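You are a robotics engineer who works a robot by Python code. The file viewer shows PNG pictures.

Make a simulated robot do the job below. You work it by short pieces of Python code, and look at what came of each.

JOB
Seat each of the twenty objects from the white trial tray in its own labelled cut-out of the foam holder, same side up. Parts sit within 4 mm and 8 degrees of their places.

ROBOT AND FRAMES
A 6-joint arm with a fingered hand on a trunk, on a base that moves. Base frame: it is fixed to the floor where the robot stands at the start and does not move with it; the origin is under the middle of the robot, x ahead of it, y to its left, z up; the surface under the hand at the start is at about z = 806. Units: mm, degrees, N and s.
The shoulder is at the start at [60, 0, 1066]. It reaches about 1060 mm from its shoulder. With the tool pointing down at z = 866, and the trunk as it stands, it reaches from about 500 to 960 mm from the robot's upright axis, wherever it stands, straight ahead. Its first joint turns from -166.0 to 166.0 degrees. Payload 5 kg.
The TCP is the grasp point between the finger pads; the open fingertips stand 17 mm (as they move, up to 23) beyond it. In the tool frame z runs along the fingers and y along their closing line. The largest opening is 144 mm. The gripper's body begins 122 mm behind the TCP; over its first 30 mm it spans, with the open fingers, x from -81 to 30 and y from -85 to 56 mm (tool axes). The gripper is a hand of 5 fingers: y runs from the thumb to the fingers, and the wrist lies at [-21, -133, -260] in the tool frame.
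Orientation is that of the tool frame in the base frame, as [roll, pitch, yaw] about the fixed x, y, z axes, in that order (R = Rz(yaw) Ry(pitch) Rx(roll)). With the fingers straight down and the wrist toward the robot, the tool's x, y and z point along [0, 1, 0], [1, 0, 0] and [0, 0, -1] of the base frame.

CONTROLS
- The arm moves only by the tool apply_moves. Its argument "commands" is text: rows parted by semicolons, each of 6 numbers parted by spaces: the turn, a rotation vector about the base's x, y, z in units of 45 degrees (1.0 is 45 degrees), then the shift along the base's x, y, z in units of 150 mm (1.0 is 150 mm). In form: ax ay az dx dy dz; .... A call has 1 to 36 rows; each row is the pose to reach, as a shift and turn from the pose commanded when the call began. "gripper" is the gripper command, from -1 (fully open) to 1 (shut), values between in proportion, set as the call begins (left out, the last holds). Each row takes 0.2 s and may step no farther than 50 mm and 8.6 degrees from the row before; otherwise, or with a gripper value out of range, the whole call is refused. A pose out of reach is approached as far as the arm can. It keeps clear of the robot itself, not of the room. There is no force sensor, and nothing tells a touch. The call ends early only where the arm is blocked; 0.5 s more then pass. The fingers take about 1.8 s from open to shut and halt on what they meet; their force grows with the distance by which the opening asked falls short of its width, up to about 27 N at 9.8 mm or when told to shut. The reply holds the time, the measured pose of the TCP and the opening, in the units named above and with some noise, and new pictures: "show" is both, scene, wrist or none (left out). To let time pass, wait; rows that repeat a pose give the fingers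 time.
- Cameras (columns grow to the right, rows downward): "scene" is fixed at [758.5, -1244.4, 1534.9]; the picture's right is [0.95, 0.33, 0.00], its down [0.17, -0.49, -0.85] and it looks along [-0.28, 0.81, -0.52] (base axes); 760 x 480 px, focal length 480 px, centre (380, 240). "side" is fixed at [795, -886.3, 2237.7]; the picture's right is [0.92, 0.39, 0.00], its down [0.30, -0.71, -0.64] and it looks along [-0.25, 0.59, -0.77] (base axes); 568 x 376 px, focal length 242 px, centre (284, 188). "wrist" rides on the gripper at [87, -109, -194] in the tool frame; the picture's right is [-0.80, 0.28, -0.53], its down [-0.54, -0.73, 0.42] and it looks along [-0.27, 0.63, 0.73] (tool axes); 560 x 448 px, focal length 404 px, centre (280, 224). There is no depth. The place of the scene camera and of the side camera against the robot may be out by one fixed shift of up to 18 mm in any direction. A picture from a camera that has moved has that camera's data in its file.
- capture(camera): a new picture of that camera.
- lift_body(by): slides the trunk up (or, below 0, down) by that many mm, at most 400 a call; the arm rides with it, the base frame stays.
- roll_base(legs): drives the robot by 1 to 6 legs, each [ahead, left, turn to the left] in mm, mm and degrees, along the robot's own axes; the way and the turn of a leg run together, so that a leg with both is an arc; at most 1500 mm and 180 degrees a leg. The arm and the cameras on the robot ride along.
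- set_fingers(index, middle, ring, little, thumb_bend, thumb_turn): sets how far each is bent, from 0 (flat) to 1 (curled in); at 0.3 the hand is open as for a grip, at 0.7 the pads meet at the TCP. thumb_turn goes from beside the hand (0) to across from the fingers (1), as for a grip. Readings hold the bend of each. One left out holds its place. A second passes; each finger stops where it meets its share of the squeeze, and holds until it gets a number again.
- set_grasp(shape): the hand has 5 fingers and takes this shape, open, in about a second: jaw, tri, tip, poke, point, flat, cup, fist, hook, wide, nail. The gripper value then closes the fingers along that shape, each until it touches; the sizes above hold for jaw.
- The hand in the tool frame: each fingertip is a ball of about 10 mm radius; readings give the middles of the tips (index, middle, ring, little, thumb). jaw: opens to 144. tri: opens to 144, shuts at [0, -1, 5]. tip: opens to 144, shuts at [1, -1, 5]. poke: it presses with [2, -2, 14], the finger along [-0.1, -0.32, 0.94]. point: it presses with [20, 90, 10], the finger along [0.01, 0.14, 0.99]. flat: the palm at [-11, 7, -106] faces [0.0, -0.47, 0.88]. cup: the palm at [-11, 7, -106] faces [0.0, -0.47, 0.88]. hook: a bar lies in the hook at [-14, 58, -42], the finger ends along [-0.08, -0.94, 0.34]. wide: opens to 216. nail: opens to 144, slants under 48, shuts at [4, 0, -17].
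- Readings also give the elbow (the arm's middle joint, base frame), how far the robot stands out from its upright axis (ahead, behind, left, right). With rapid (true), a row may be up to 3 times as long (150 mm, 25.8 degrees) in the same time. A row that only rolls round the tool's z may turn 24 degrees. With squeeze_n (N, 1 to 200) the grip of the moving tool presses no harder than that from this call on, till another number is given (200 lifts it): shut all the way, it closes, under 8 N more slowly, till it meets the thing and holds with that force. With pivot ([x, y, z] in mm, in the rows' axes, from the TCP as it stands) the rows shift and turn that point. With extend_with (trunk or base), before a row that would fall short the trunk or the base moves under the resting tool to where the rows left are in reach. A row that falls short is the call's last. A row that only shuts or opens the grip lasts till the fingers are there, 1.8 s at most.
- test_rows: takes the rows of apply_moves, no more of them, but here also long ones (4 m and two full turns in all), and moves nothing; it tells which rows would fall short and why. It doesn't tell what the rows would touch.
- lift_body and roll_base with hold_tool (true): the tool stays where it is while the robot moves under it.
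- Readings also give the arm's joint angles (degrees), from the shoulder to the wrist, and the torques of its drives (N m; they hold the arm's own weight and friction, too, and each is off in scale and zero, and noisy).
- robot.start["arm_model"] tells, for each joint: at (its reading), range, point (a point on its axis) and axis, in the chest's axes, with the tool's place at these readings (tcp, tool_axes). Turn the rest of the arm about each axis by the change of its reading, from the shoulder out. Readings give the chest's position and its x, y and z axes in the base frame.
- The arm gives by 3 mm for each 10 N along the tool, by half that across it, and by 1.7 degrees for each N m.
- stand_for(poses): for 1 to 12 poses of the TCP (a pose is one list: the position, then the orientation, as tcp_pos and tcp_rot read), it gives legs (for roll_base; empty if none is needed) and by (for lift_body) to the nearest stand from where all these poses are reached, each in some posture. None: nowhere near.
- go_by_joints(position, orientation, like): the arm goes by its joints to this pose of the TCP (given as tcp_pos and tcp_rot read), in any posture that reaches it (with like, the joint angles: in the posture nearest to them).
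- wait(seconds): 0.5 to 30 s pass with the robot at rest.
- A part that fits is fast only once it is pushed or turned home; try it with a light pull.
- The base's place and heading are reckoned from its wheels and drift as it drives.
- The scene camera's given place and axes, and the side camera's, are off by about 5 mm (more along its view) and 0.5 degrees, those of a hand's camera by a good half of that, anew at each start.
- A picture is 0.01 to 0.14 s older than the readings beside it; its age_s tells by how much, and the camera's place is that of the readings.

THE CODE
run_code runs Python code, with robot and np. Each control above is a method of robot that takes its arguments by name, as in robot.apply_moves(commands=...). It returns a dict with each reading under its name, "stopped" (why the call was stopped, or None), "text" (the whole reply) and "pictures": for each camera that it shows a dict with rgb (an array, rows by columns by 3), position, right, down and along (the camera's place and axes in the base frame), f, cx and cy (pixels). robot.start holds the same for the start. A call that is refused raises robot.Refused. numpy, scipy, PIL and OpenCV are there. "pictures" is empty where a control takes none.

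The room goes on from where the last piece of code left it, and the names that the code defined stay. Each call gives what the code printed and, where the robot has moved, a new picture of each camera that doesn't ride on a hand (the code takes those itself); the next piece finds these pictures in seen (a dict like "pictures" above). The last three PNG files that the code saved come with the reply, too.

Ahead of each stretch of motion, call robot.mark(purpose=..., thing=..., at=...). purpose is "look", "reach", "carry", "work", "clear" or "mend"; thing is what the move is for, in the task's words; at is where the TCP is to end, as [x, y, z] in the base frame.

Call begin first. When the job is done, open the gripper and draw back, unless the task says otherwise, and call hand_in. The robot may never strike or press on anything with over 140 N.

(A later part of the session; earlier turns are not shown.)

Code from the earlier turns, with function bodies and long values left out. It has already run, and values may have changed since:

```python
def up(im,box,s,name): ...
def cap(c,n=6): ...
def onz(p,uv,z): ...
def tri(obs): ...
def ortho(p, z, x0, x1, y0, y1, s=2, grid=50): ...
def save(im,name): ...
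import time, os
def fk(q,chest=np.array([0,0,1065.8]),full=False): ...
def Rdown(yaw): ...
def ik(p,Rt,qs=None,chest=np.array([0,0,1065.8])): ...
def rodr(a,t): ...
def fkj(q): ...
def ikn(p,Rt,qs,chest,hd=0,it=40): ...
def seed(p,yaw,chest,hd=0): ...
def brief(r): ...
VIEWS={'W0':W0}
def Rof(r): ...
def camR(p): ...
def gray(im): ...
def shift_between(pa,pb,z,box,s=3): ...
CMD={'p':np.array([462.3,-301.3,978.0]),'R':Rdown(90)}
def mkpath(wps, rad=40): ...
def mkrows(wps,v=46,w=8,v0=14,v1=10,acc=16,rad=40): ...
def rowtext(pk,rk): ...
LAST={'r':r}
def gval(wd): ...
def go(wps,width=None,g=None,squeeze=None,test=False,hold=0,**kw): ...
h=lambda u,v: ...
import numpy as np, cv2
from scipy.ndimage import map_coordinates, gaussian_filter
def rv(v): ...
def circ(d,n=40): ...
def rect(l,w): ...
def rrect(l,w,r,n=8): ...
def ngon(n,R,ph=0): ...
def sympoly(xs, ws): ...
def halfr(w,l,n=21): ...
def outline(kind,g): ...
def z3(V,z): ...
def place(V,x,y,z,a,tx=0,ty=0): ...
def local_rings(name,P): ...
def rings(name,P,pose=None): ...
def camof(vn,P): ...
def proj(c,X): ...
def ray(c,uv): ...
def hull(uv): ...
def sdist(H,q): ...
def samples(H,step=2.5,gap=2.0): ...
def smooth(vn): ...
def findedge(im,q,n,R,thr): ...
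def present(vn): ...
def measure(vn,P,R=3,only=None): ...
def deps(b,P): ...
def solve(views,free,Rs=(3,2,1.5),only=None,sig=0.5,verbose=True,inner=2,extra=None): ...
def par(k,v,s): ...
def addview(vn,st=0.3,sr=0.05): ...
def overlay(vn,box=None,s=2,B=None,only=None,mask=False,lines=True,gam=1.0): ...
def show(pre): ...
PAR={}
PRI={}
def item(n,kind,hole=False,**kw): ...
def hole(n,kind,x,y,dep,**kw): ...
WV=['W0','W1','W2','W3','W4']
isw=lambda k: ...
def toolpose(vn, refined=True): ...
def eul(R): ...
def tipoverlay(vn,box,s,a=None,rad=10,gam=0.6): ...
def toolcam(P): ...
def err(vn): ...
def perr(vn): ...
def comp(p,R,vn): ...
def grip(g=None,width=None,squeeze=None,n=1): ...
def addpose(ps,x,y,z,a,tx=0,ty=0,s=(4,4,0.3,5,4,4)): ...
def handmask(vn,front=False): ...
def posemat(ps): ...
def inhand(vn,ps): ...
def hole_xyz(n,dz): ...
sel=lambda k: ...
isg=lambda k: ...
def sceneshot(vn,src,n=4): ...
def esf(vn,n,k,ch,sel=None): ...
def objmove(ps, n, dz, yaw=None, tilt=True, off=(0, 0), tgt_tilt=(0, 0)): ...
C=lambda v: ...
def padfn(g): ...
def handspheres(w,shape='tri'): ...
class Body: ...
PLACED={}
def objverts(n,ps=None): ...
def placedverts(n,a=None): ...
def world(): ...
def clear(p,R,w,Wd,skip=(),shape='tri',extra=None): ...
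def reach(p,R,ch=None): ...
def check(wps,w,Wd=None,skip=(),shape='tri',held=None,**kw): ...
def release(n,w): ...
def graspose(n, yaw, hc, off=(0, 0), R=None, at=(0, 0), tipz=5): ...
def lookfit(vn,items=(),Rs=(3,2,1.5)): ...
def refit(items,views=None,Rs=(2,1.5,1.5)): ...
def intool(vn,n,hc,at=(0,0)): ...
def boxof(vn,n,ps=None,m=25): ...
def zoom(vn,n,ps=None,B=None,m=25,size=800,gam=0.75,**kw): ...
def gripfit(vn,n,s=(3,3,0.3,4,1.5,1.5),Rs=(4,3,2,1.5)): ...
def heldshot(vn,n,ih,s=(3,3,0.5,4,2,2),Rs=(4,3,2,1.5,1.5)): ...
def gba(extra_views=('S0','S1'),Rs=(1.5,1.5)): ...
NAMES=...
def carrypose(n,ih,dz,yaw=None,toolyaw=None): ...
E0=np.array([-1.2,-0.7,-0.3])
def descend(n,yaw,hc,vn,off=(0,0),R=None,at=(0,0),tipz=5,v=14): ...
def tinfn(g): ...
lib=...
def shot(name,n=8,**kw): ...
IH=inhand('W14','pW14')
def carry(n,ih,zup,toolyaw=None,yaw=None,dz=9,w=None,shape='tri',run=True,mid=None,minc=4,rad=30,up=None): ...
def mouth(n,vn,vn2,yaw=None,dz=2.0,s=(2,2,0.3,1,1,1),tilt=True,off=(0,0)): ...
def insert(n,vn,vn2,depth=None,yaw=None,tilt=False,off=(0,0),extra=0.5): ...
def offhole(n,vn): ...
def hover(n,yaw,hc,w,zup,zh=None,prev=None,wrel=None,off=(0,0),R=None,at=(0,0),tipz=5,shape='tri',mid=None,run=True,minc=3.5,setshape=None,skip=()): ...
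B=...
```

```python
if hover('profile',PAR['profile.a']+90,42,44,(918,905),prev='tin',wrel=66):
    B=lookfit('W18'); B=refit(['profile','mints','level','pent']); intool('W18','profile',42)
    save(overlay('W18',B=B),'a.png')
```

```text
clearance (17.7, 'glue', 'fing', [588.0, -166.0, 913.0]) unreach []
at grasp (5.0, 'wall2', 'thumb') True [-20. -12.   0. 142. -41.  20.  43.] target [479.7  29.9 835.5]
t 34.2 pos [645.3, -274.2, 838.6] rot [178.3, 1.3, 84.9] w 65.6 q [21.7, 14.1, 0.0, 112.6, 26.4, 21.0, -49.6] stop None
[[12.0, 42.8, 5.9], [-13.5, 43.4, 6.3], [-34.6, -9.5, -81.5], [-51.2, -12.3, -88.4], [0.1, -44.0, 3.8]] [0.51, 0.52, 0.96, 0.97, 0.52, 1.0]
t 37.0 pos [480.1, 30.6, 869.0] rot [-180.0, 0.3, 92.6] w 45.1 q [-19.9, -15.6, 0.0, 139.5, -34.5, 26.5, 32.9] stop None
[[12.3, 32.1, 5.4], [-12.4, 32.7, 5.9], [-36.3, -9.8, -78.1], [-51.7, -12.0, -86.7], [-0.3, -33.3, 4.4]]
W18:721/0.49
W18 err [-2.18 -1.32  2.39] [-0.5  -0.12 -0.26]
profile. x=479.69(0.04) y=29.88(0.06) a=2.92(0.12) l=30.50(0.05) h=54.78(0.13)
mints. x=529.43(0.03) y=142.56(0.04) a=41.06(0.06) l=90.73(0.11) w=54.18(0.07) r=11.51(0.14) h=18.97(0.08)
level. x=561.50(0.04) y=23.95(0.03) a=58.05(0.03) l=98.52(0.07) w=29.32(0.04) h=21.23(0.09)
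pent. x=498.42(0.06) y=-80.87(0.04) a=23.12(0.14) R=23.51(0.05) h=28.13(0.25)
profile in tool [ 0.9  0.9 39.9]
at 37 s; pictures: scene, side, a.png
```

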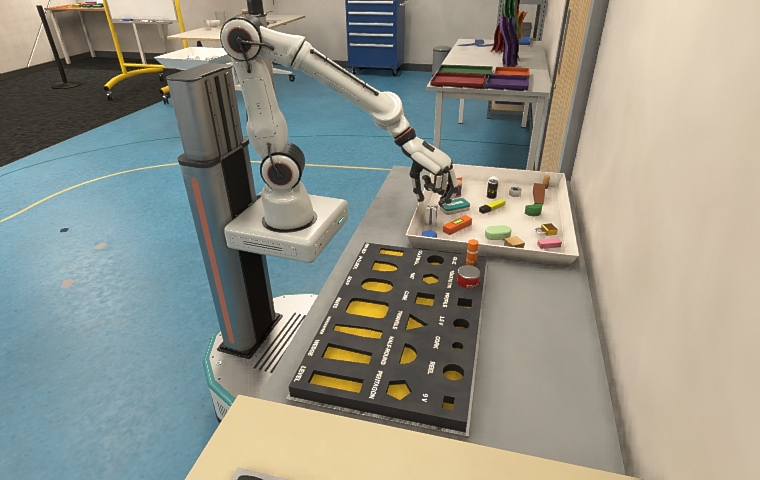

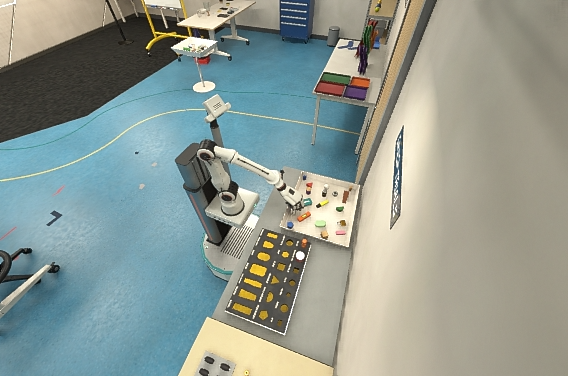

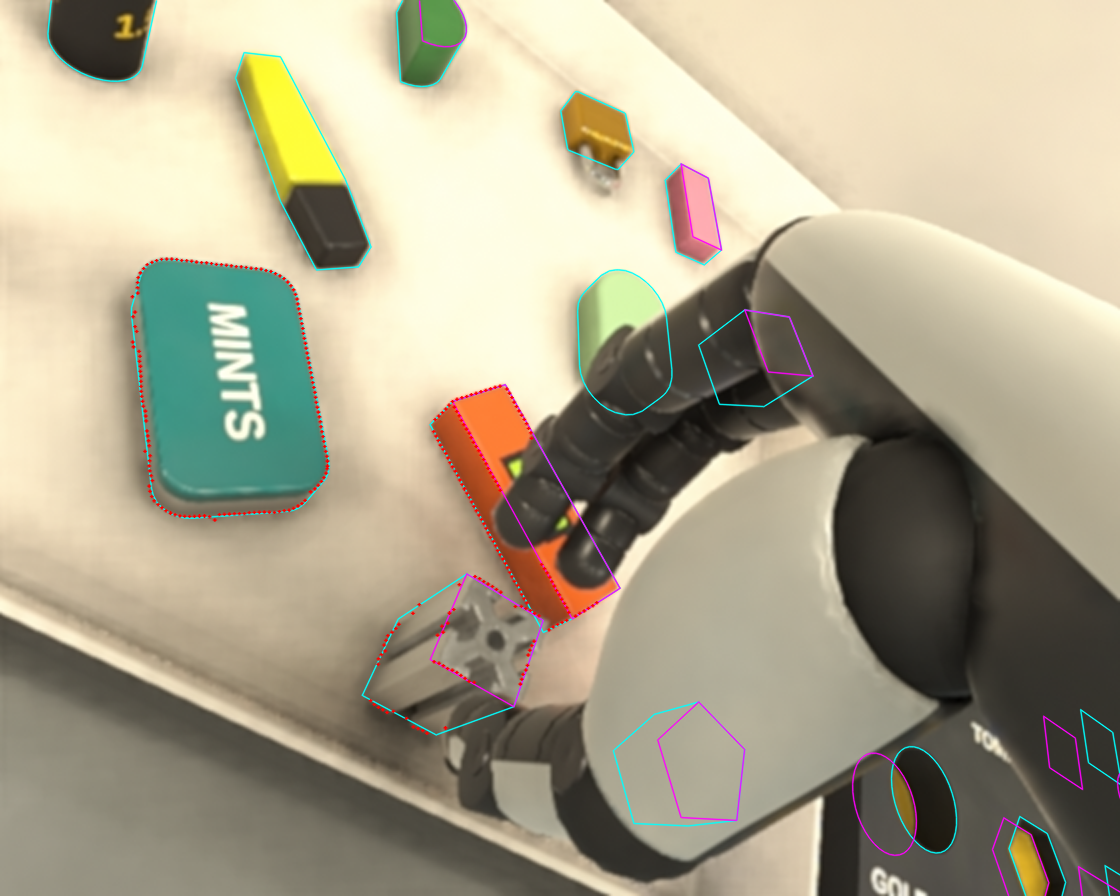

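```python
for v in WV:
    if v in('W0','W1','W2','W3','W4','W5','W6','W7','W8','W9','W10'): addview(v,0.5,0.06)
VIEWS['W11']['skip']={'tin'}; VIEWS['W16']['skip']={'tin','h_tin'}
isg=lambda k:not(k.startswith('d.') or (k.startswith('p') and k[1] in 'W0123456789'))
t0=time.time(); B=gba(Rs=(2,1.5,1.5)); print(time.time()-t0)
for v in WV:
    rs=np.concatenate([b['res'] for b in B if b['v']==v]); print(v,len(rs),round(np.median(np.abs(rs)),2),np.round([PAR[v+':'+k] for k in('t0','t1','t2','r0','r1','r2')],2),np.round(toolpose(v)[0]-VIEWS[v]['r']['tcp_pos'],1))
for n in['profile','h_profile']: show(n+'.')
intool('W18','profile',42); perr('W18')
```

```text
w. t0=3.90(0.35) r0=-0.16(0.03) t1=0.40(0.37) r1=0.14(0.03) t2=4.10(0.48) r2=-0.15(0.04) f=-0.14(0.08) k=-0.05(0.06)
z h=815.39(0.47) t=787.15(0.43)
phi =4.37(0.11)
11.039946556091309
W0 705 0.15 [ 0.02 -0.   -0.84  0.04  0.05  0.01] [-0.6 -0.3 -0.6]
W1 661 0.14 [ 0.79  0.44 -0.47  0.    0.03  0.06] [1.1 0.4 0.4]
W2 718 0.11 [ 0.24 -0.56  0.81 -0.05 -0.04 -0.04] [-0.4 -0.8  0.9]
W3 808 0.19 [-0.07  1.03 -0.01 -0.17  0.09  0.01] [ 0.9  0.6 -0.5]
W4 836 0.22 [0.52 0.46 0.71 0.01 0.03 0.  ] [0.2 0.5 0.4]
W5 652 0.16 [ 0.75  0.39  0.29 -0.06  0.1  -0.06] [-0.   0.6 -0.9]
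W6 716 0.17 [-0.26 -0.07 -0.47 -0.03  0.05 -0.01] [ 0.5 -0.2 -0.1]
W7 635 0.19 [-1.05  0.   -0.59  0.05  0.01  0.04] [-0.8  0.6 -1.7]
W8 302 0.2 [-0.4  -0.15 -0.18  0.01  0.02 -0.06] [ 0.4 -0.7 -0.7]
W9 304 0.19 [-0.03 -0.06 -0.17  0.04  0.    0.01] [ 0.   0.7 -1.1]
W10 340 0.18 [-0.7  -0.18  0.26 -0.01  0.03 -0.03] [-0.2  1.2 -0.6]
W11 749 0.15 [0.58 0.12 0.73 0.02 0.04 0.06] [-0.9  0.3 -0.1]
W12 832 0.16 [-0.2   0.14 -0.65  0.05 -0.07  0.01] [-0.8 -0.  -0.6]
W13 785 0.14 [ 0.21  0.12 -0.12  0.07 -0.02 -0.01] [-0.4 -0.5 -0.7]
W14 682 0.13 [-0.06  0.01  0.06  0.08 -0.05 -0.04] [-0.6 -0.6 -0.5]
W15 195 0.11 [-0.56 -0.77  0.42 -0.06  0.03  0.  ] [0.  0.5 0.4]
W16 172 0.1 [-0.39  0.45  0.34  0.    0.02  0.05] [ 0.5  0.9 -0.1]
W17 173 0.1 [ 0.1  -0.54  0.01  0.02 -0.02  0.02] [-0.6 -0.7 -0.2]
W18 717 0.23 [-0.78 -1.11  0.43 -0.07 -0.14 -0.07] [-1.2 -1.1  1.4]
profile. x=481.33(0.35) y=28.64(0.32) a=2.82(0.13) l=30.44(0.05) h=55.72(0.15)
h_profile. x=651.84(0.45) y=-361.40(0.43) dep=22.75(0.19) l=32.28(0.14)
profile in tool [-0.6  2.4 41.3]
W18 err [-2.04 -1.14  2.37] [-0.53 -0.02 -0.21]
at 37 s; pictures: none, as the robot has not moved
```

```python
r=descend('profile',PAR['profile.a']+90,42,'W18',off=(-0.2,-0.3))
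B=lookfit('W19'); intool('W19','profile',42)
if abs(err('W19')[0][2]-err('W18')[0][2])<2.5:
    r=grip(g=1,squeeze=14)
    B=gripfit('W20','profile'); IH=inhand('W20','pW20'); print(IH[0])
    b=boxof('W20','profile','pW20'); s=560/(b[2]-b[0])
    save(np.hstack([overlay('W19',b,s,gam=0.8,lines=False),overlay('W20',b,s,B=B,gam=0.8)]),'a.png')
```

```text
t 38.4 pos [482.2, 30.9, 832.8] rot [-179.8, 0.2, 92.7] w 44.7 q [-19.6, -11.0, 0.0, 141.6, -41.9, 19.8, 44.3] stop None
W19:562/0.40
W19 err [-1.55  0.31  0.02] [-0.36  0.01 -0.08]
profile in tool [-1.6 -0.9  2.7]
t 40.9 pos [482.8, 30.8, 832.3] rot [-179.8, 0.2, 92.7] w 25.0 q [-19.5, -11.0, 0.0, 141.5, -42.0, 19.7, 44.3] stop None
[[12.1, 22.5, 3.8], [-12.0, 23.5, 6.1], [-35.6, -6.8, -92.2], [-52.2, -7.7, -100.8], [0.6, -23.0, 4.2]] [0.63, 0.63, 1.0, 1.0, 0.63, 1.0]
W20:579/0.24
W20 err [-1.15 -0.46  0.62] [-0.31 -0.06 -0.05]
pW20. x=481.20(0.32) y=26.51(0.29) z=787.15(0.30) a=1.61(0.93) tx=-0.50(0.33) ty=-0.10(0.46)
profile. x=481.33(0.35) y=28.64(0.32) a=2.82(0.13) l=30.44(0.05) h=55.72(0.15)
[-2.71162784 -1.4862499  45.2662351 ]
at 41 s; pictures: scene, side, a.png
```

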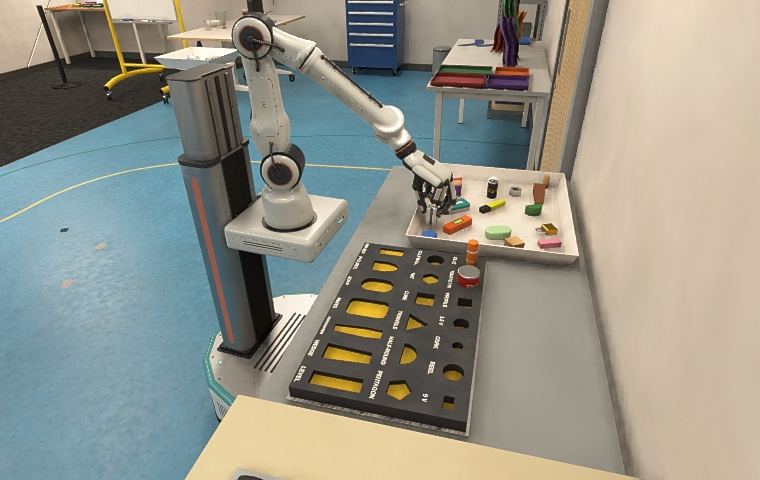

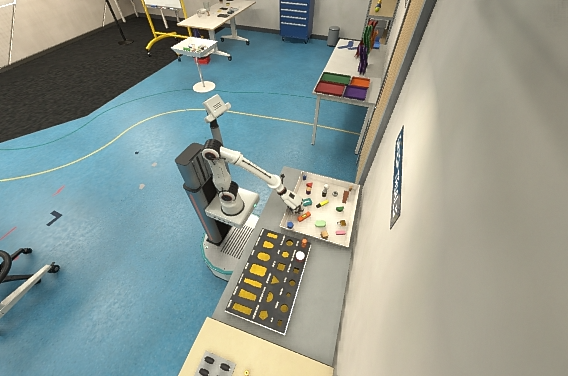

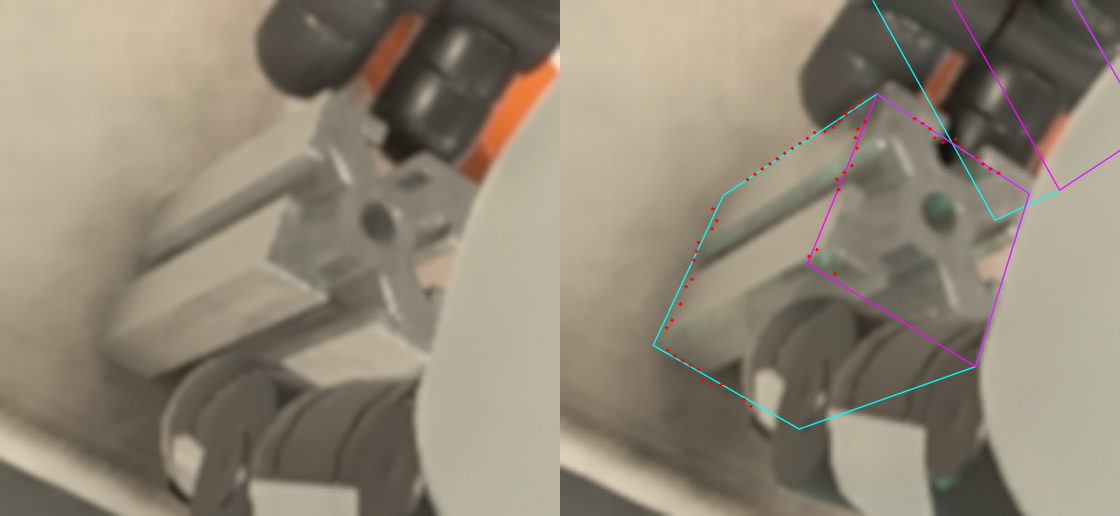

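```python
addpose('pW20',PAR['profile.x']+1.2,PAR['profile.y']-0.8,PAR['zt'],PAR['profile.a']); IH=inhand('W20','pW20'); print(IH[0])
if carry('profile',IH,(920,920),yaw=PAR['phi']):
    B=heldshot('W21','profile',IH)
    b=boxof('W21','profile','pW21'); s=560/(b[2]-b[0])
    save(np.hstack([overlay('W21',b,s,gam=0.7,lines=False),overlay('W21',b,s,B=B,gam=0.7)]),'a.png'); save(overlay('W21',B=B),'b.png'); print(b,s)
```

```text
[-1.44376169 -0.09481285 45.25844846]
clearance (13.6, 'wall2', 'thumb', [484.0, 30.0, 832.0]) unreach []
tool [ 653. -359.  870.] [179.95   0.31  94.32]
t 44.9 pos [652.1, -359.4, 868.5] rot [-179.9, 0.2, 94.1] w 24.9 q [32.1, 21.0, 0.0, 97.4, 26.0, 42.0, -72.6] stop None
[[12.6, 24.4, 5.8], [-12.0, 23.5, 6.1], [-35.6, -6.8, -92.2], [-52.2, -7.7, -100.8], [0.6, -23.0, 4.2]]
W21:170/0.13
W21 err [-1.75 -1.4  -0.92] [ 0.16  0.23 -0.19]
pW21. x=648.95(0.23) y=-362.09(0.19) z=823.81(0.46) a=2.26(0.41) tx=2.12(0.18) ty=3.86(0.20)
moved in hand [-2.15 -0.15 -0.01 -1.92  1.95  3.62] off hole [-2.89 -0.69  8.42]
[176 245 332 390] 3.58974358974359
at 45 s; pictures: scene, side, a.png, b.png
```

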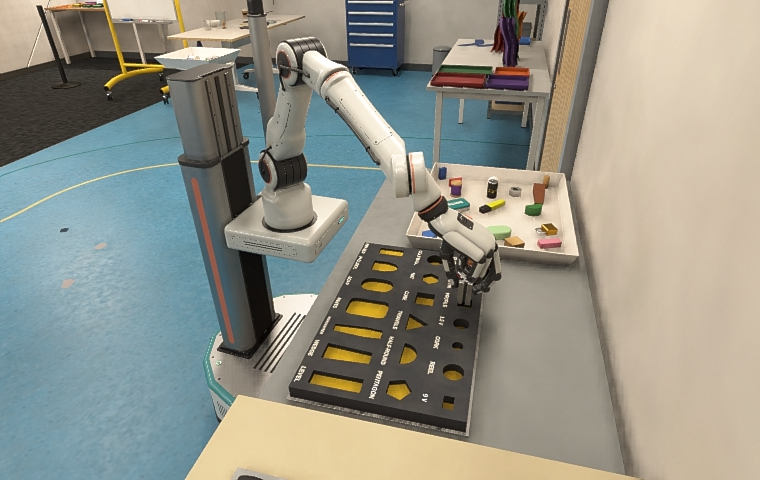

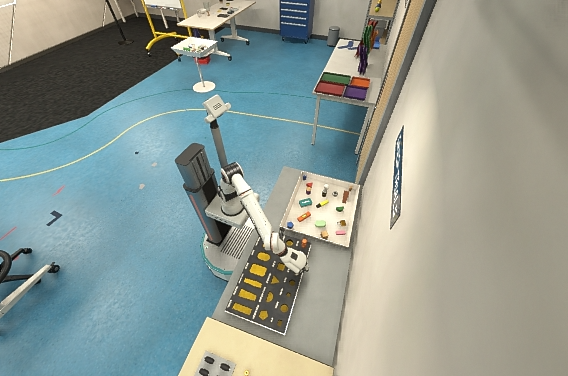

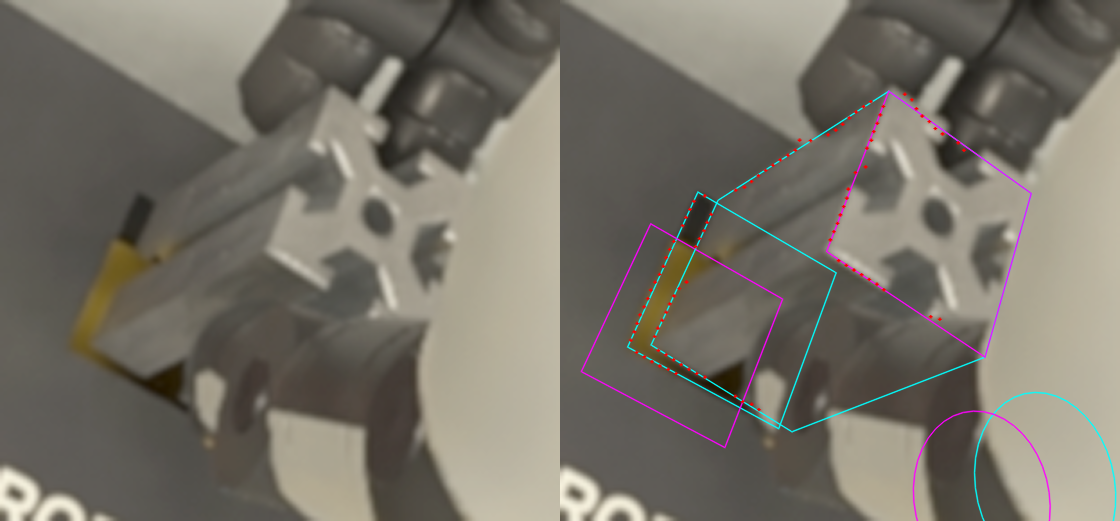

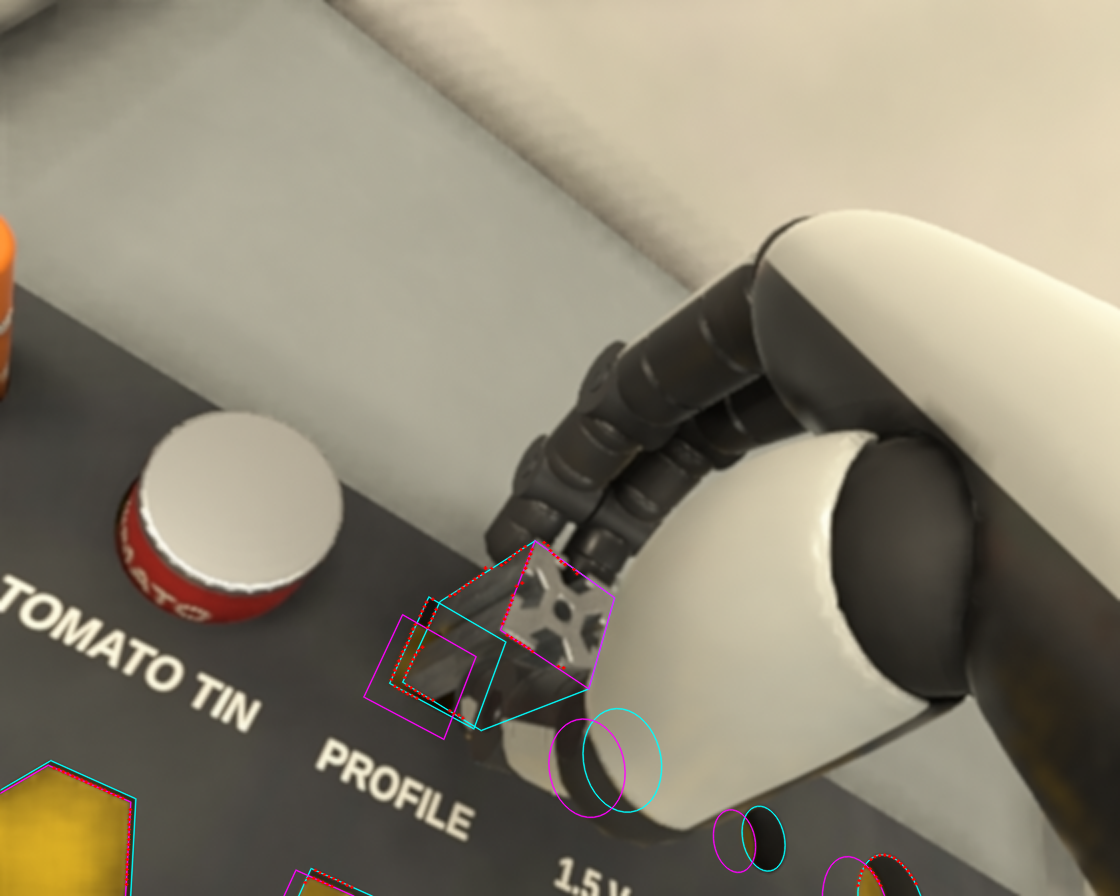

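```python
b=(190,260,320,370)
def stretch(a):
    lo,hi=np.percentile(a,[1,99]); return np.clip((a.astype(float)-lo)/(hi-lo)*255,0,255).astype(np.uint8)
save(np.hstack([stretch(overlay('W19',b,5,lines=False)),stretch(overlay('W21',b,5,lines=False))]),'a.png')
sceneshot('S21','W21',8); c=proj(C('S21'),hole_xyz('profile',25)); bb=(c[0]-22,c[1]-25,c[0]+22,c[1]+20)
c=proj(C('S1'),np.array([481,29,815.])); b2=(c[0]-22,c[1]-25,c[0]+22,c[1]+20)
save(np.hstack([overlay('S21',bb,10,only=['profile','h_profile'],gam=0.7),overlay('S21',bb,10,lines=False,gam=0.7),overlay('S1',b2,10,only=['profile'])]),'b.png')
```

```text
at 45 s; pictures: a.png, b.png
```

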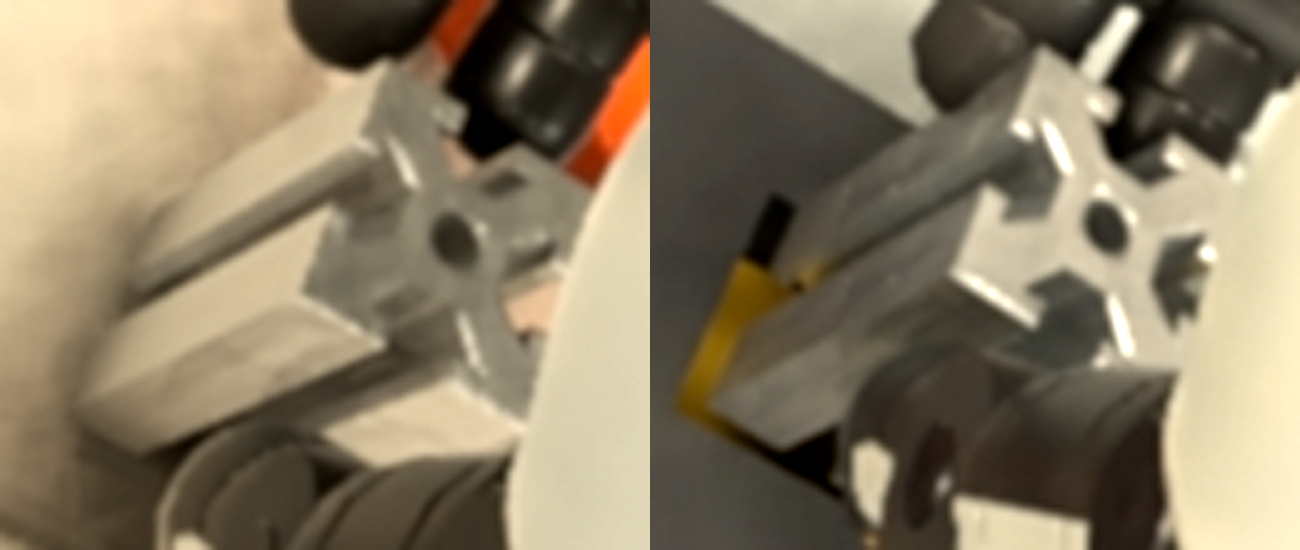

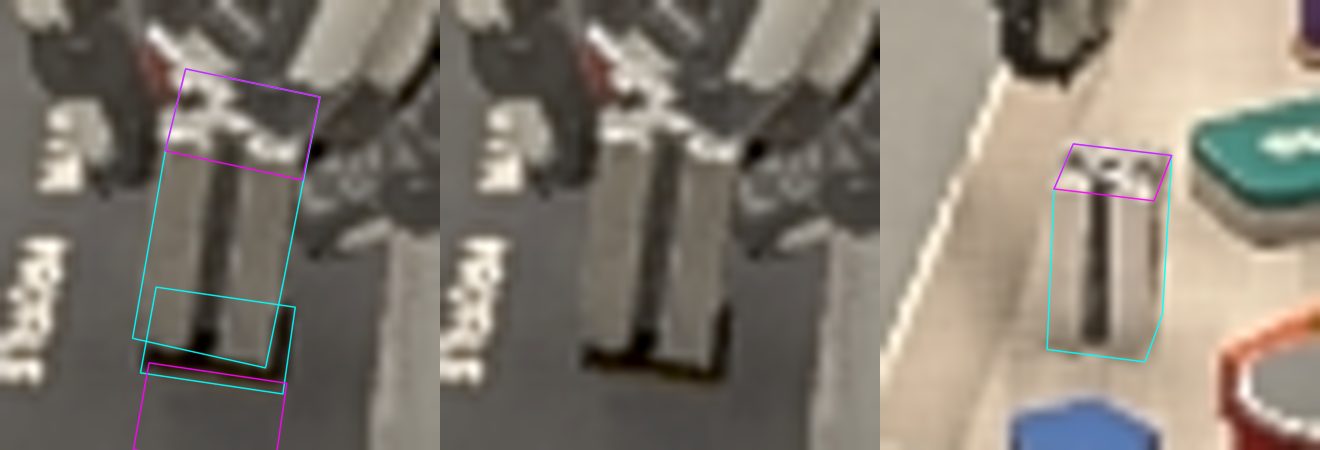

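```python
def ptres(n,pts):
    def f(P):
        o=[]
        for vn,ps,loc,uv,sg in pts:
            X=np.array([loc(lambda k:P[n+'.'+k])],float)
            pose=(P[n+'.x'],P[n+'.y'],P['zt'],P.get(n+'.a',0)) if ps is None else [P[ps+'.'+k] for k in('x','y','z','a','tx','ty')]
            o.append((proj(camof(vn,P),place(X,*pose))[0]-uv)/sg)
        return np.concatenate(o)
    return f
cn=lambda sx,sy,sz:(lambda g:(sx*g('l')/2,sy*g('l')/2,sz*g('h')))
z5=lambda u,v:np.array([190+u/5,260+v/5]); c=proj(C('S21'),hole_xyz('profile',25)); z10=lambda u,v:np.array([int(c[0]-22)+u/10,int(c[1]-25)+v/10])
pts=[('W21','pW21',cn(1,1,1),z5(392,45),.5),('W21','pW21',cn(-1,1,1),z5(300,272),.5),('W21','pW21',cn(0,0,1),z5(456,225),.4),('W21','pW21',cn(-1,1,0),z5(60,405),.5),('W21','pW21',cn(1,1,0),z5(150,205),.8),
 ('S21','pW21',cn(-1,-1,1),z10(160,140),.35),('S21','pW21',cn(1,-1,1),z10(300,163),.35),('S21','pW21',cn(-1,-1,0),z10(143,345),.35),('S21','pW21',cn(1,-1,0),z10(272,365),.35),
 ('W19',None,cn(1,1,1),z5(390,60),.6),('W19',None,cn(-1,1,1),z5(302,290),.5),('W19',None,cn(0,0,1),z5(454,240),.4),('W19',None,cn(-1,1,0),z5(72,410),1.2),
 ('W3',None,cn(1,-1,1),np.array([40,267]),.5),('W3',None,cn(-1,-1,1),np.array([10.8,300.8]),.5),('W3',None,cn(1,1,1),np.array([1.7,244.7]),.7),('W18',None,cn(0,0,1),np.array([247.7,319.5]),.6)]
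f=ptres('profile',pts); PRI['pW21.z']=(PRI['pW21.z'][0],1.5); PRI['pW21.tx']=(0,4); PRI['pW21.ty']=(0,4); PRI['profile.h']=(57,5)
solve([],lambda k:k.startswith('pW21.') or k.startswith('profile.'),Rs=(1,1),extra=[f],verbose=False); show('profile.'); show('pW21.'); print(np.round(f(PAR),1), offhole('profile','W21'),PRI['pW21.z'])
save(np.hstack([stretch(overlay('W21',b,5)),np.pad(overlay('S21',bb,10,only=['profile','h_profile'],gam=0.7),((0,100),(0,0),(0,0)))]),'a.png')
```

```text
profile. x=480.68(0.18) y=27.58(0.13) a=2.33(0.39) l=29.72(0.16) h=58.78(0.32)
pW21. x=649.95(0.29) y=-362.23(0.31) z=823.23(0.39) a=2.98(0.49) tx=0.73(0.32) ty=1.97(0.32)
[-1.   1.   0.8  0.1 -0.3  0.2  0.3 -1.   0.5 -0.4  1.9 -0.5  0.4 -0.2
 -1.1 -0.9 -0.7  0.4 -0.2 -0.3 -1.   0.7  1.3 -0.4 -0.8 -0.2  0.8  0.
 -0.4  0.4 -0.6 -0.4  0.2 -0.3] [-1.88676835 -0.82751643  7.84504702] (823.820769350439, 1.5)
at 45 s; pictures: a.png
```

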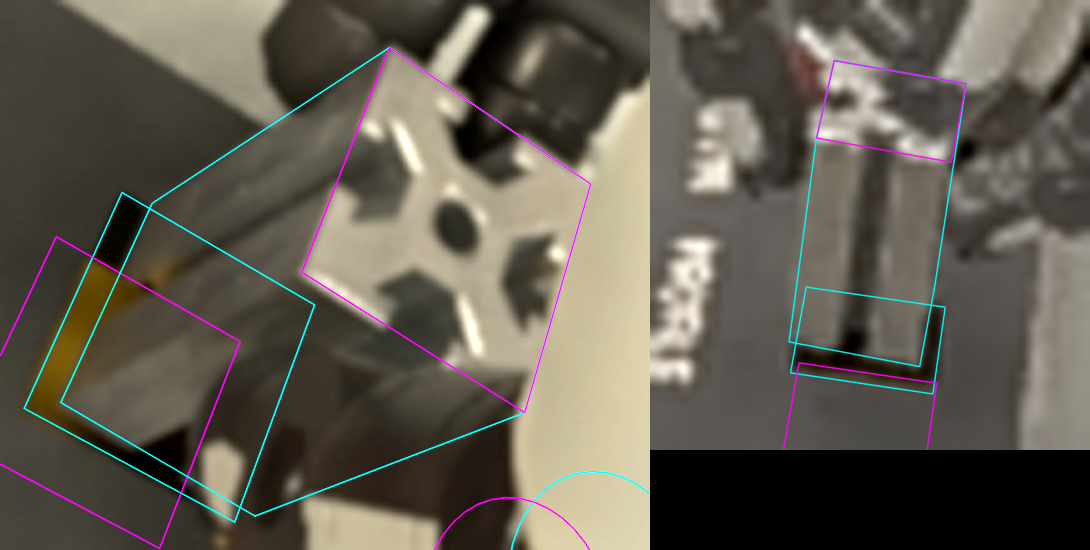

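```python
B=mouth('profile','W21','W22',yaw=PAR['phi'],s=(0.15,0.15,0.1,0.2,0.2,0.2))
sceneshot('S22','W22',8)
save(np.hstack([stretch(overlay('W22',b,5,lines=False)),stretch(overlay('W22',b,5))]),'a.png')
save(np.hstack([overlay('S22',bb,10,only=['profile','h_profile'],gam=0.7),overlay('S22',bb,10,lines=False,gam=0.7)]),'b.png')
```

```text
t 45.6 pos [651.9, -357.4, 863.7] rot [178.4, 1.3, 95.4] w 24.9 q [32.4, 20.5, 0.0, 99.6, 31.0, 39.7, -78.2] stop None
W22:160/0.24
W22 err [-2.46  0.9   0.65] [-0.16  0.21 -0.15]
pW22. x=650.98(0.12) y=-359.33(0.11) z=818.90(0.10) a=4.39(0.18) tx=-0.24(0.12) ty=-0.03(0.14)
moved in hand [-0.09  0.03  0.   -0.01  0.08 -0.01] off hole [-0.85  2.07  3.51]
at 46 s; pictures: scene, side, a.png, b.png
```

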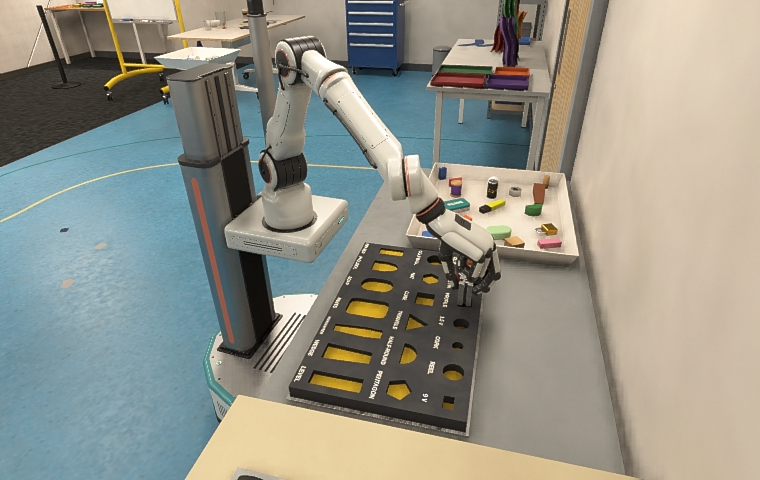

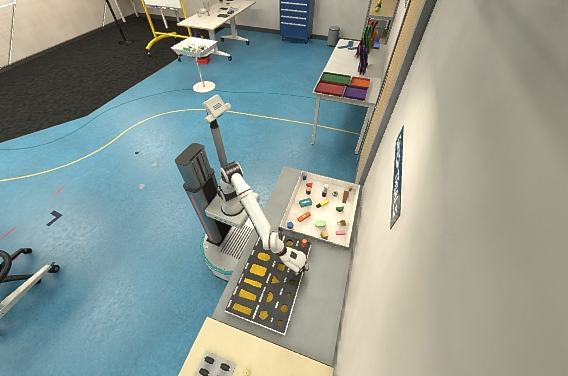

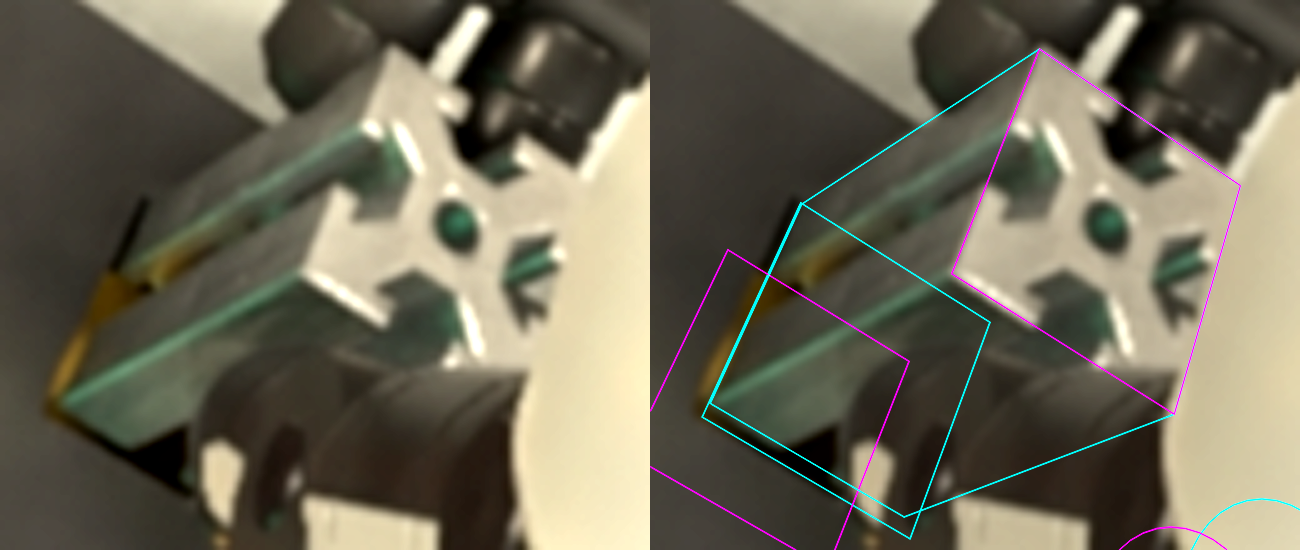

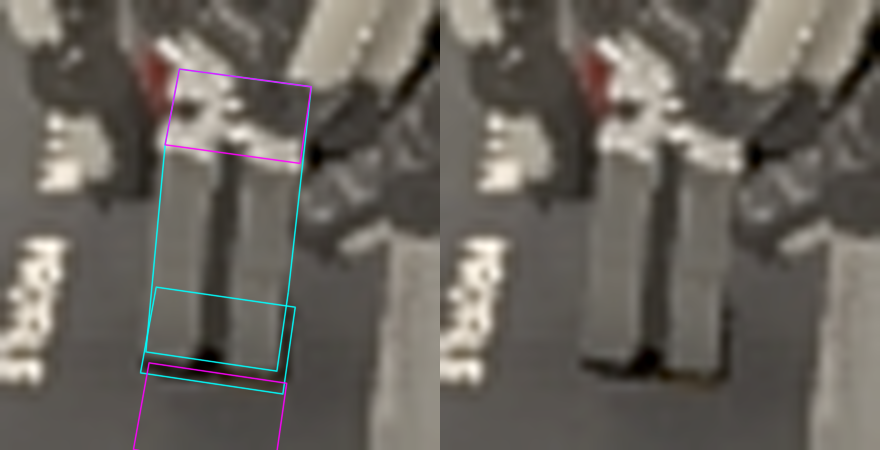

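```python
show('W21:');show('W22:')
for bk in B: print(bk['n'],bk['k'],len(bk['q']),np.round(np.median(bk['res']),2),np.round(np.std(bk['res']),2))
save(overlay('W22',(0,130,560,448),2.2,B=B,mask=True,gam=0.7),'a.png')
```

```text
W21: t0=-0.06(0.22) r0=-0.02(0.04) t1=-1.27(0.20) r1=0.02(0.05) t2=-0.36(0.28) r2=-0.04(0.03)
W22: t0=-0.13(0.22) r0=-0.04(0.05) t1=0.24(0.21) r1=-0.01(0.05) t2=0.75(0.28) r2=0.01(0.03)
h_nut top 17 -0.08 0.11
h_nut floor 33 0.1 0.16
h_cube top 5 -0.23 0.07
h_profile top 13 0.28 0.14
h_reel top 8 0.14 0.22
profile sil 58 0.18 0.75
profile top 26 0.14 0.61
at 46 s; pictures: a.png
```

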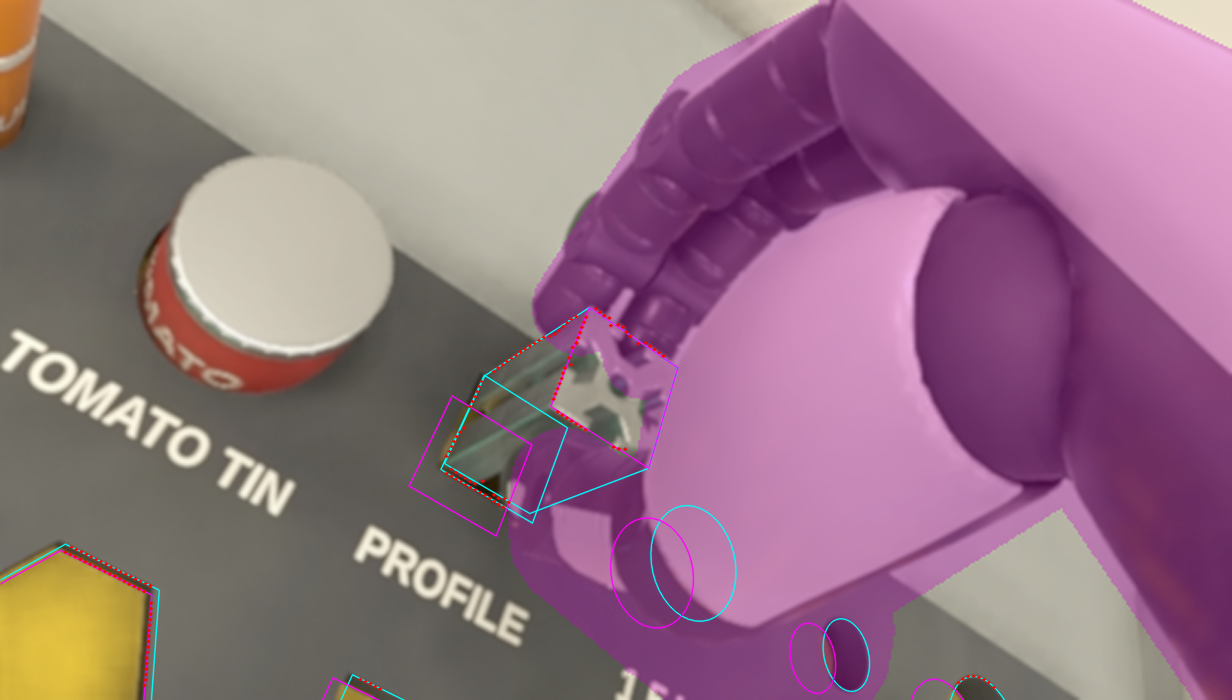

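```python
lib4=r'''
def patch(vn,P,x,y,hw,hl,s=2.5):
    c=camof(vn,P); u=(np.arange(int(2*hw*s))+.5)/s-hw; v=(np.arange(int(2*hl*s))+.5)/s-hl; U,V=np.meshgrid(u,v)
    X=place(np.c_[U.ravel(),V.ravel(),0*U.ravel()],x,y,P['zh'],4.4); uv=proj(c,X).reshape(*U.shape,2).astype(np.float32)-0.5
    p=VIEWS[vn]
    if 'gr' not in p: p['gr']=p['rgb'].astype(np.float32).min(2)
    return cv2.remap(p['gr'],uv[...,0],uv[...,1],cv2.INTER_CUBIC),uv
def occl(vn,P):
    m=handmask(vn).copy(); c=camof(vn,P); p=VIEWS[vn]
    Vs=[placedverts(n) for n in p.get('placed',())]+[objverts(n,ps) for n,ps in p.get('posed',[])]
    for V in Vs:
        if ((V-c['position'])@c['along']).min()>40: cv2.fillPoly(m,[hull(proj(c,V)).round().astype(np.int32)],1)
    return cv2.dilate(m,np.ones((3,3),np.uint8))
def lmvis(vn,P,m,t):
    L=LM[t]; c=camof(vn,P); X=place(z3(rect(2*L['hw'],2*L['hl']),0),P[t+'.x'],P[t+'.y'],P['zh'],4.4); d=(X-c['position'])@c['along']
    if d.min()<60: return None
    uv=proj(c,X); H,W=m.shape
    if uv.min()<3 or uv[:,0].max()>W-3 or uv[:,1].max()>H-3: return None
    g=np.linspace(0,1,7); q=np.array([(uv[0]*a+uv[1]*(1-a))*b+(uv[3]*a+uv[2]*(1-a))*(1-b) for a in g for b in g]).astype(int)
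    if m[q[:,1],q[:,0]].any(): return None
    return np.sqrt(4*L['hw']*L['hl']/cv2.contourArea(uv.astype(np.float32)))
def templates(views):
    for v in views:
        m=occl(v,PAR)
        for t,L in LM.items():
            res=lmvis(v,PAR,m,t)
            if res is not None and res<L.get('res',9)*0.8:
                a=patch(v,PAR,PAR[t+'.x'],PAR[t+'.y'],L['hw'],L['hl'])[0]
                if 'im' in L:
                    o=lmshift(L,a,res)
                    if o is None: continue
                    a=patch(v,PAR,PAR[t+'.x']+o[0],PAR[t+'.y']+o[1],L['hw'],L['hl'])[0]
                L['im']=a; L['res']=res; L['v']=v
def lmshift(L,a,res,s=2.5):
    rm=max(res,L['res']); bl=lambda im,r:gaussian_filter(im,s*np.sqrt(max(0.3**2+0.8**2*(rm**2-r**2),0.01)))
    T=bl(L['im'],L['res']); A=bl(a,res); k=8
    cc=cv2.matchTemplate(A,T[k:-k,k:-k],cv2.TM_CCOEFF_NORMED); j,i=np.unravel_index(cc.argmax(),cc.shape)
    if cc[j,i]<0.8 or not(0<j<2*k and 0<i<2*k): return None
    f=lambda a,b,c:0.5*(a-c)/(a-2*b+c)
    return (rv([0,0,4.4])@[(i-k+f(*cc[j,i-1:i+2]))/s,(j-k+f(*cc[j-1:j+2,i]))/s,0])[:2]
def lmmeasure(vn,P):
    m=occl(vn,P); out=[]; c=camof(vn,P)
    for t,L in LM.items():
        if 'im' not in L: continue
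        res=lmvis(vn,P,m,t)
        if res is None: continue
        o=lmshift(L,patch(vn,P,P[t+'.x'],P[t+'.y'],L['hw'],L['hl'])[0],res)
        if o is not None: out.append((t,proj(c,np.array([P[t+'.x']+o[0],P[t+'.y']+o[1],P['zh']])),0.1*max(1,L['res']/res*0.8)))
    return out
'''
open('lib4.py','w').write(lib4); exec(lib4)
lib=lib.replace("        for it in range(inner):\n            A=np.zeros((N,N))","        LB={v:lmmeasure(v,P) for v in views} if only is None else {}\n        for it in range(inner):\n            A=np.zeros((N,N))")
lib=lib.replace("            for k in names:\n                m,s=PRI[k]","""            for v,obs in LB.items():
                cp=[k for k in deps(dict(v=v,n='h_glue',ps=None),P)[0] if k in ix]; LMRES[v]=[]
                for t,uv,sg in obs:
                    X=np.array([P[t+'.x'],P[t+'.y'],P['zh']]); u0=proj(getc(v),X); r0=u0-uv; LMRES[v].append((t,*np.round(r0,2)))
                    ip=[(k,e) for k,e in zip((t+'.x',t+'.y','zh'),np.eye(3)) if k in ix]
                    if not cp and not ip: continue
                    J=np.array([(proj(getc(v,k),X)-u0)/0.01 for k in cp]+[(proj(getc(v),X+0.01*e)-u0)/0.01 for k,e in ip]).T
                    w=1/sg**2/(1+(r0@r0)/(0.4*R)**2); I=[ix[k] for k in cp]+[ix[k] for k,e in ip]
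                    A[np.ix_(I,I)]+=w*J.T@J; g[I]+=w*J.T@r0
            for k in names:
                m,s=PRI[k]""")
lib=lib.replace("print(' '.join('%s:%d/%.2f'%(v,","print({v:(len(LMRES[v]),round(float(np.median([np.hypot(*x[1:]) for x in LMRES[v]])),2)) for v in LB if LMRES.get(v)},' '.join('%s:%d/%.2f'%(v,")
open('lib.py','w').write(lib); exec(lib); LMRES={}; LM={}
# find the labels in the scene picture, in the holder's axes
a,_=patch('S1',PAR,535,-430,185,290,2.0); m=(a>150).astype(np.uint8); m=cv2.morphologyEx(m,cv2.MORPH_CLOSE,np.ones((13,5),np.uint8))
nn,lab,st,_=cv2.connectedComponentsWithStats(m); vis=cv2.cvtColor(a.clip(0,255).astype(np.uint8),cv2.COLOR_GRAY2RGB)
for x,y,w,hh,ar in st[1:]:
    if 8<w<30 and 30<hh<190 and x<640:
        n=max(1,int(round(hh/2/26)))
        for i in range(n):
            cy=y+hh*(i+.5)/n; X=place(np.array([[(x+w/2)/2-185,cy/2-290,0]]),535,-430,0,4.4)[0]; t='T%d'%len(LM)
            LM[t]=dict(hw=w/4+4,hl=hh/n/4+4); par(t+'.x',X[0],3); par(t+'.y',X[1],3)
            cv2.rectangle(vis,(int(x-8),int(cy-hh/n/2-8)),(int(x+w+8),int(cy+hh/n/2+8)),(255,0,0),1)
print(len(LM)); templates(['S1','W0','W1','W2']); print({t:L.get('v') for t,L in LM.items()})
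save(cv2.resize(vis[::-1],None,fx=0.7,fy=0.7),'a.png')
for v in['W21','W22']:
    VIEWS[v]['skip']={'profile'}; addview(v,0.6,0.06)
VIEWS['W22']['skip']={'profile','h_profile'}
B=solve(['W21','W22'],lambda k:k.startswith('W21:') or k.startswith('W22:'),Rs=(3,2,1.5),inner=1); print(LMRES['W21'],LMRES['W22']); show('W21:');show('W22:')
```

```text
35
{'T0': 'S1', 'T1': 'S1', 'T2': 'W2', 'T3': 'S1', 'T4': 'S1', 'T5': 'S1', 'T6': 'S1', 'T7': 'S1', 'T8': 'S1', 'T9': 'S1', 'T10': 'S1', 'T11': 'S1', 'T12': 'S1', 'T13': 'S1', 'T14': 'S1', 'T15': 'S1', 'T16': 'S1', 'T17': 'S1', 'T18': 'S1', 'T19': 'W1', 'T20': 'W1', 'T21': 'S1', 'T22': 'S1', 'T23': 'W0', 'T24': 'S1', 'T25': 'W0', 'T26': 'S1', 'T27': 'S1', 'T28': 'S1', 'T29': 'W2', 'T30': 'W2', 'T31': 'S1', 'T32': 'S1', 'T33': 'S1', 'T34': 'S1'}
{'W21': (2, 1.37), 'W22': (2, 1.14)} W21:100/0.20 W22:65/0.16
[('T20', np.float64(-2.04), np.float64(-0.52)), ('T23', np.float64(0.37), np.float64(-0.51))] [('T20', np.float64(-0.86), np.float64(-0.21)), ('T23', np.float64(1.38), np.float64(-0.15))]
W21: t0=-0.28(0.23) r0=0.01(0.05) t1=-0.14(0.22) r1=0.01(0.05) t2=0.53(0.29) r2=-0.10(0.03)
W22: t0=-0.02(0.23) r0=-0.03(0.05) t1=0.20(0.23) r1=-0.00(0.05) t2=0.26(0.41) r2=0.01(0.03)
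at 46 s; pictures: a.png
```

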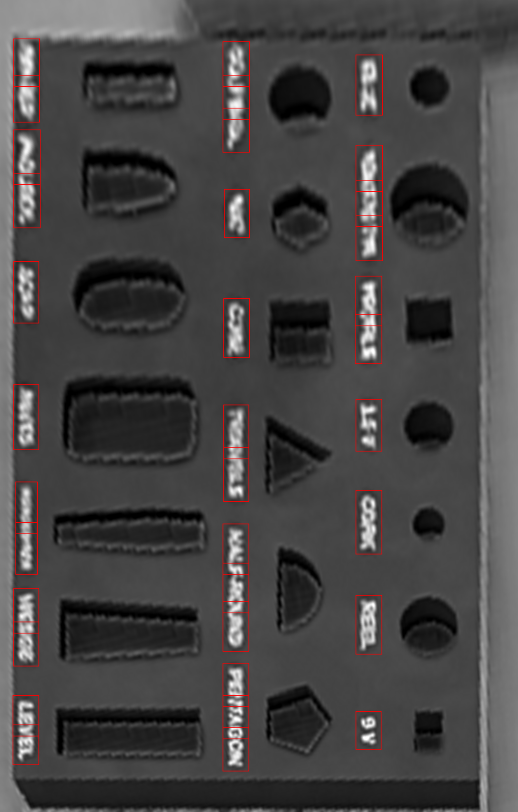

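```python
for t,L in LM.items():
    for k in('im','res','v'): L.pop(k,None)
lib4=lib4.replace("def lmmeasure(vn,P):\n","def lmmeasure(vn,P):\n    if VIEWS[vn].get('cam','w')!='w': return []\n"); open('lib4.py','w').write(lib4); exec(lib4)
templates(['W2','W1','W0','W3','W8','W15','W21','W22']); print({t:L.get('v') for t,L in LM.items() if 'v' in L})
isg=lambda k:not(k.startswith('d.') or (k.startswith('p') and k[1] in 'W0123456789'))
for v in['W19','W18','W11','W12','W13','W14']: VIEWS[v].setdefault('skip',set())
PRI['profile.h']=(58.8,0.3); PRI['profile.l']=(30,0.1)
rel={v:inhand(v,'p'+v) for v in['W21','W22']}; print(rel['W21'][0])
B=gba(Rs=(2.5,2,1.5,1.5))
for v in WV:
    if LMRES.get(v): print(v,[(t,float(a),float(b)) for t,a,b in LMRES[v]][:7])
show('W21:');show('W22:'); show('h_profile.')
```

```text
{'T2': 'W2', 'T5': 'W0', 'T17': 'W3', 'T19': 'W2', 'T20': 'W21', 'T21': 'W2', 'T23': 'W21', 'T24': 'W2', 'T25': 'W15', 'T26': 'W2', 'T29': 'W2', 'T30': 'W2', 'T31': 'W2', 'T34': 'W15'}
[-2.7583412  -1.07284003 46.66676134]
w. t0=4.13(0.32) r0=-0.18(0.03) t1=0.38(0.33) r1=0.15(0.03) t2=4.77(0.45) r2=-0.14(0.03) f=-0.16(0.07) k=-0.13(0.05)
z h=815.61(0.44) t=786.88(0.42)
phi =4.28(0.09)
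W0 [('T5', 0.0, -0.0), ('T23', -0.2, -0.01), ('T24', 0.01, -0.01), ('T25', -0.1, 0.09), ('T26', -0.04, -0.07), ('T29', -0.07, -0.04), ('T30', -0.05, -0.04)]
W1 [('T19', 0.01, -0.02), ('T20', -0.1, -0.02), ('T21', 0.02, -0.01), ('T23', -0.2, -0.02), ('T24', -0.0, -0.01), ('T25', -0.1, 0.11), ('T26', 0.02, 0.01)]
W2 [('T2', 0.0, -0.0), ('T19', -0.01, 0.01), ('T20', -0.12, 0.07), ('T21', -0.02, 0.01), ('T23', -0.23, -0.01), ('T24', -0.01, 0.01), ('T25', -0.13, 0.12)]
W3 [('T17', 0.0, -0.0)]
W8 [('T34', 0.01, -0.03)]
W9 [('T34', 0.05, -0.01)]
W15 [('T25', 0.05, -0.03), ('T34', 0.06, -0.03)]
W16 [('T25', 0.03, -0.03), ('T34', -0.0, -0.03)]
W17 [('T25', 0.03, -0.08), ('T34', -0.0, -0.03)]
W21 [('T20', -0.0, -0.03), ('T23', 0.13, -0.01)]
W22 [('T20', 0.11, 0.03), ('T23', 0.22, 0.11)]
W21: t0=-0.17(0.29) r0=0.01(0.05) t1=-0.90(0.26) r1=0.02(0.05) t2=0.04(0.31) r2=-0.07(0.03)
W22: t0=-0.05(0.29) r0=-0.02(0.05) t1=-0.87(0.27) r1=0.01(0.05) t2=0.78(0.35) r2=0.02(0.04)
h_profile. x=651.83(0.38) y=-361.14(0.35) dep=22.76(0.19) l=32.25(0.12)
at 46 s; pictures: none, as the robot has not moved
```

```python
def setpose(vn,ih,s=(3,3,0.5,4,2,2)):
    tp,tR=toolpose(vn); o=tp+tR@ih[0]; R=tR@ih[1]
    zc=R[:,2]; ax=np.cross([0,0,1],zc); ax=ax/max(np.linalg.norm(ax),1e-9)*np.degrees(np.arccos(np.clip(zc[2],-1,1))); Rz=rv(ax).T@R
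    addpose('p'+vn,*o,np.degrees(np.arctan2(Rz[1,0],Rz[0,0])),ax[0],ax[1],s)
setpose('W21',rel['W21'],(3,3,1,4,3,3))
f=ptres('profile',[p for p in pts if p[1]])
solve([],lambda k:k.startswith('pW21.'),Rs=(1,1),extra=[f],verbose=False); show('pW21.'); print(np.round(f(PAR),1),offhole('profile','W21'))
IH=inhand('W21','pW21'); setpose('W22',IH); show('pW22.'); print(offhole('profile','W22')); perr('W21'); perr('W22')
save(np.hstack([stretch(overlay('W22',b,5)),np.pad(overlay('S22',bb,10,only=['profile','h_profile'],gam=0.7),((0,100),(0,0),(0,0)))]),'a.png')
```

```text
pW21. x=650.14(0.28) y=-362.26(0.30) z=823.24(0.33) a=2.74(0.48) tx=0.64(0.31) ty=1.92(0.29)
[-0.8  0.4  0.3  0.3  0.1  0.4 -0.1 -0.6  0.7 -0.6  1.7 -0.5  0.6 -0.1
 -1.3 -0.5 -0.4  0.9] [-1.69155978 -1.12028856  7.6212897 ]
pW22. x=651.48(0.12) y=-360.81(0.11) z=818.65(0.10) a=4.21(0.18) tx=-0.43(0.12) ty=-0.06(0.14)
[-0.35259303  0.33463134  3.03294151]
W21 err [-1.92 -0.97 -0.57] [ 0.2   0.23 -0.22]
W22 err [-2.43 -0.13  0.61] [-0.14  0.23 -0.14]
at 46 s; pictures: a.png
```

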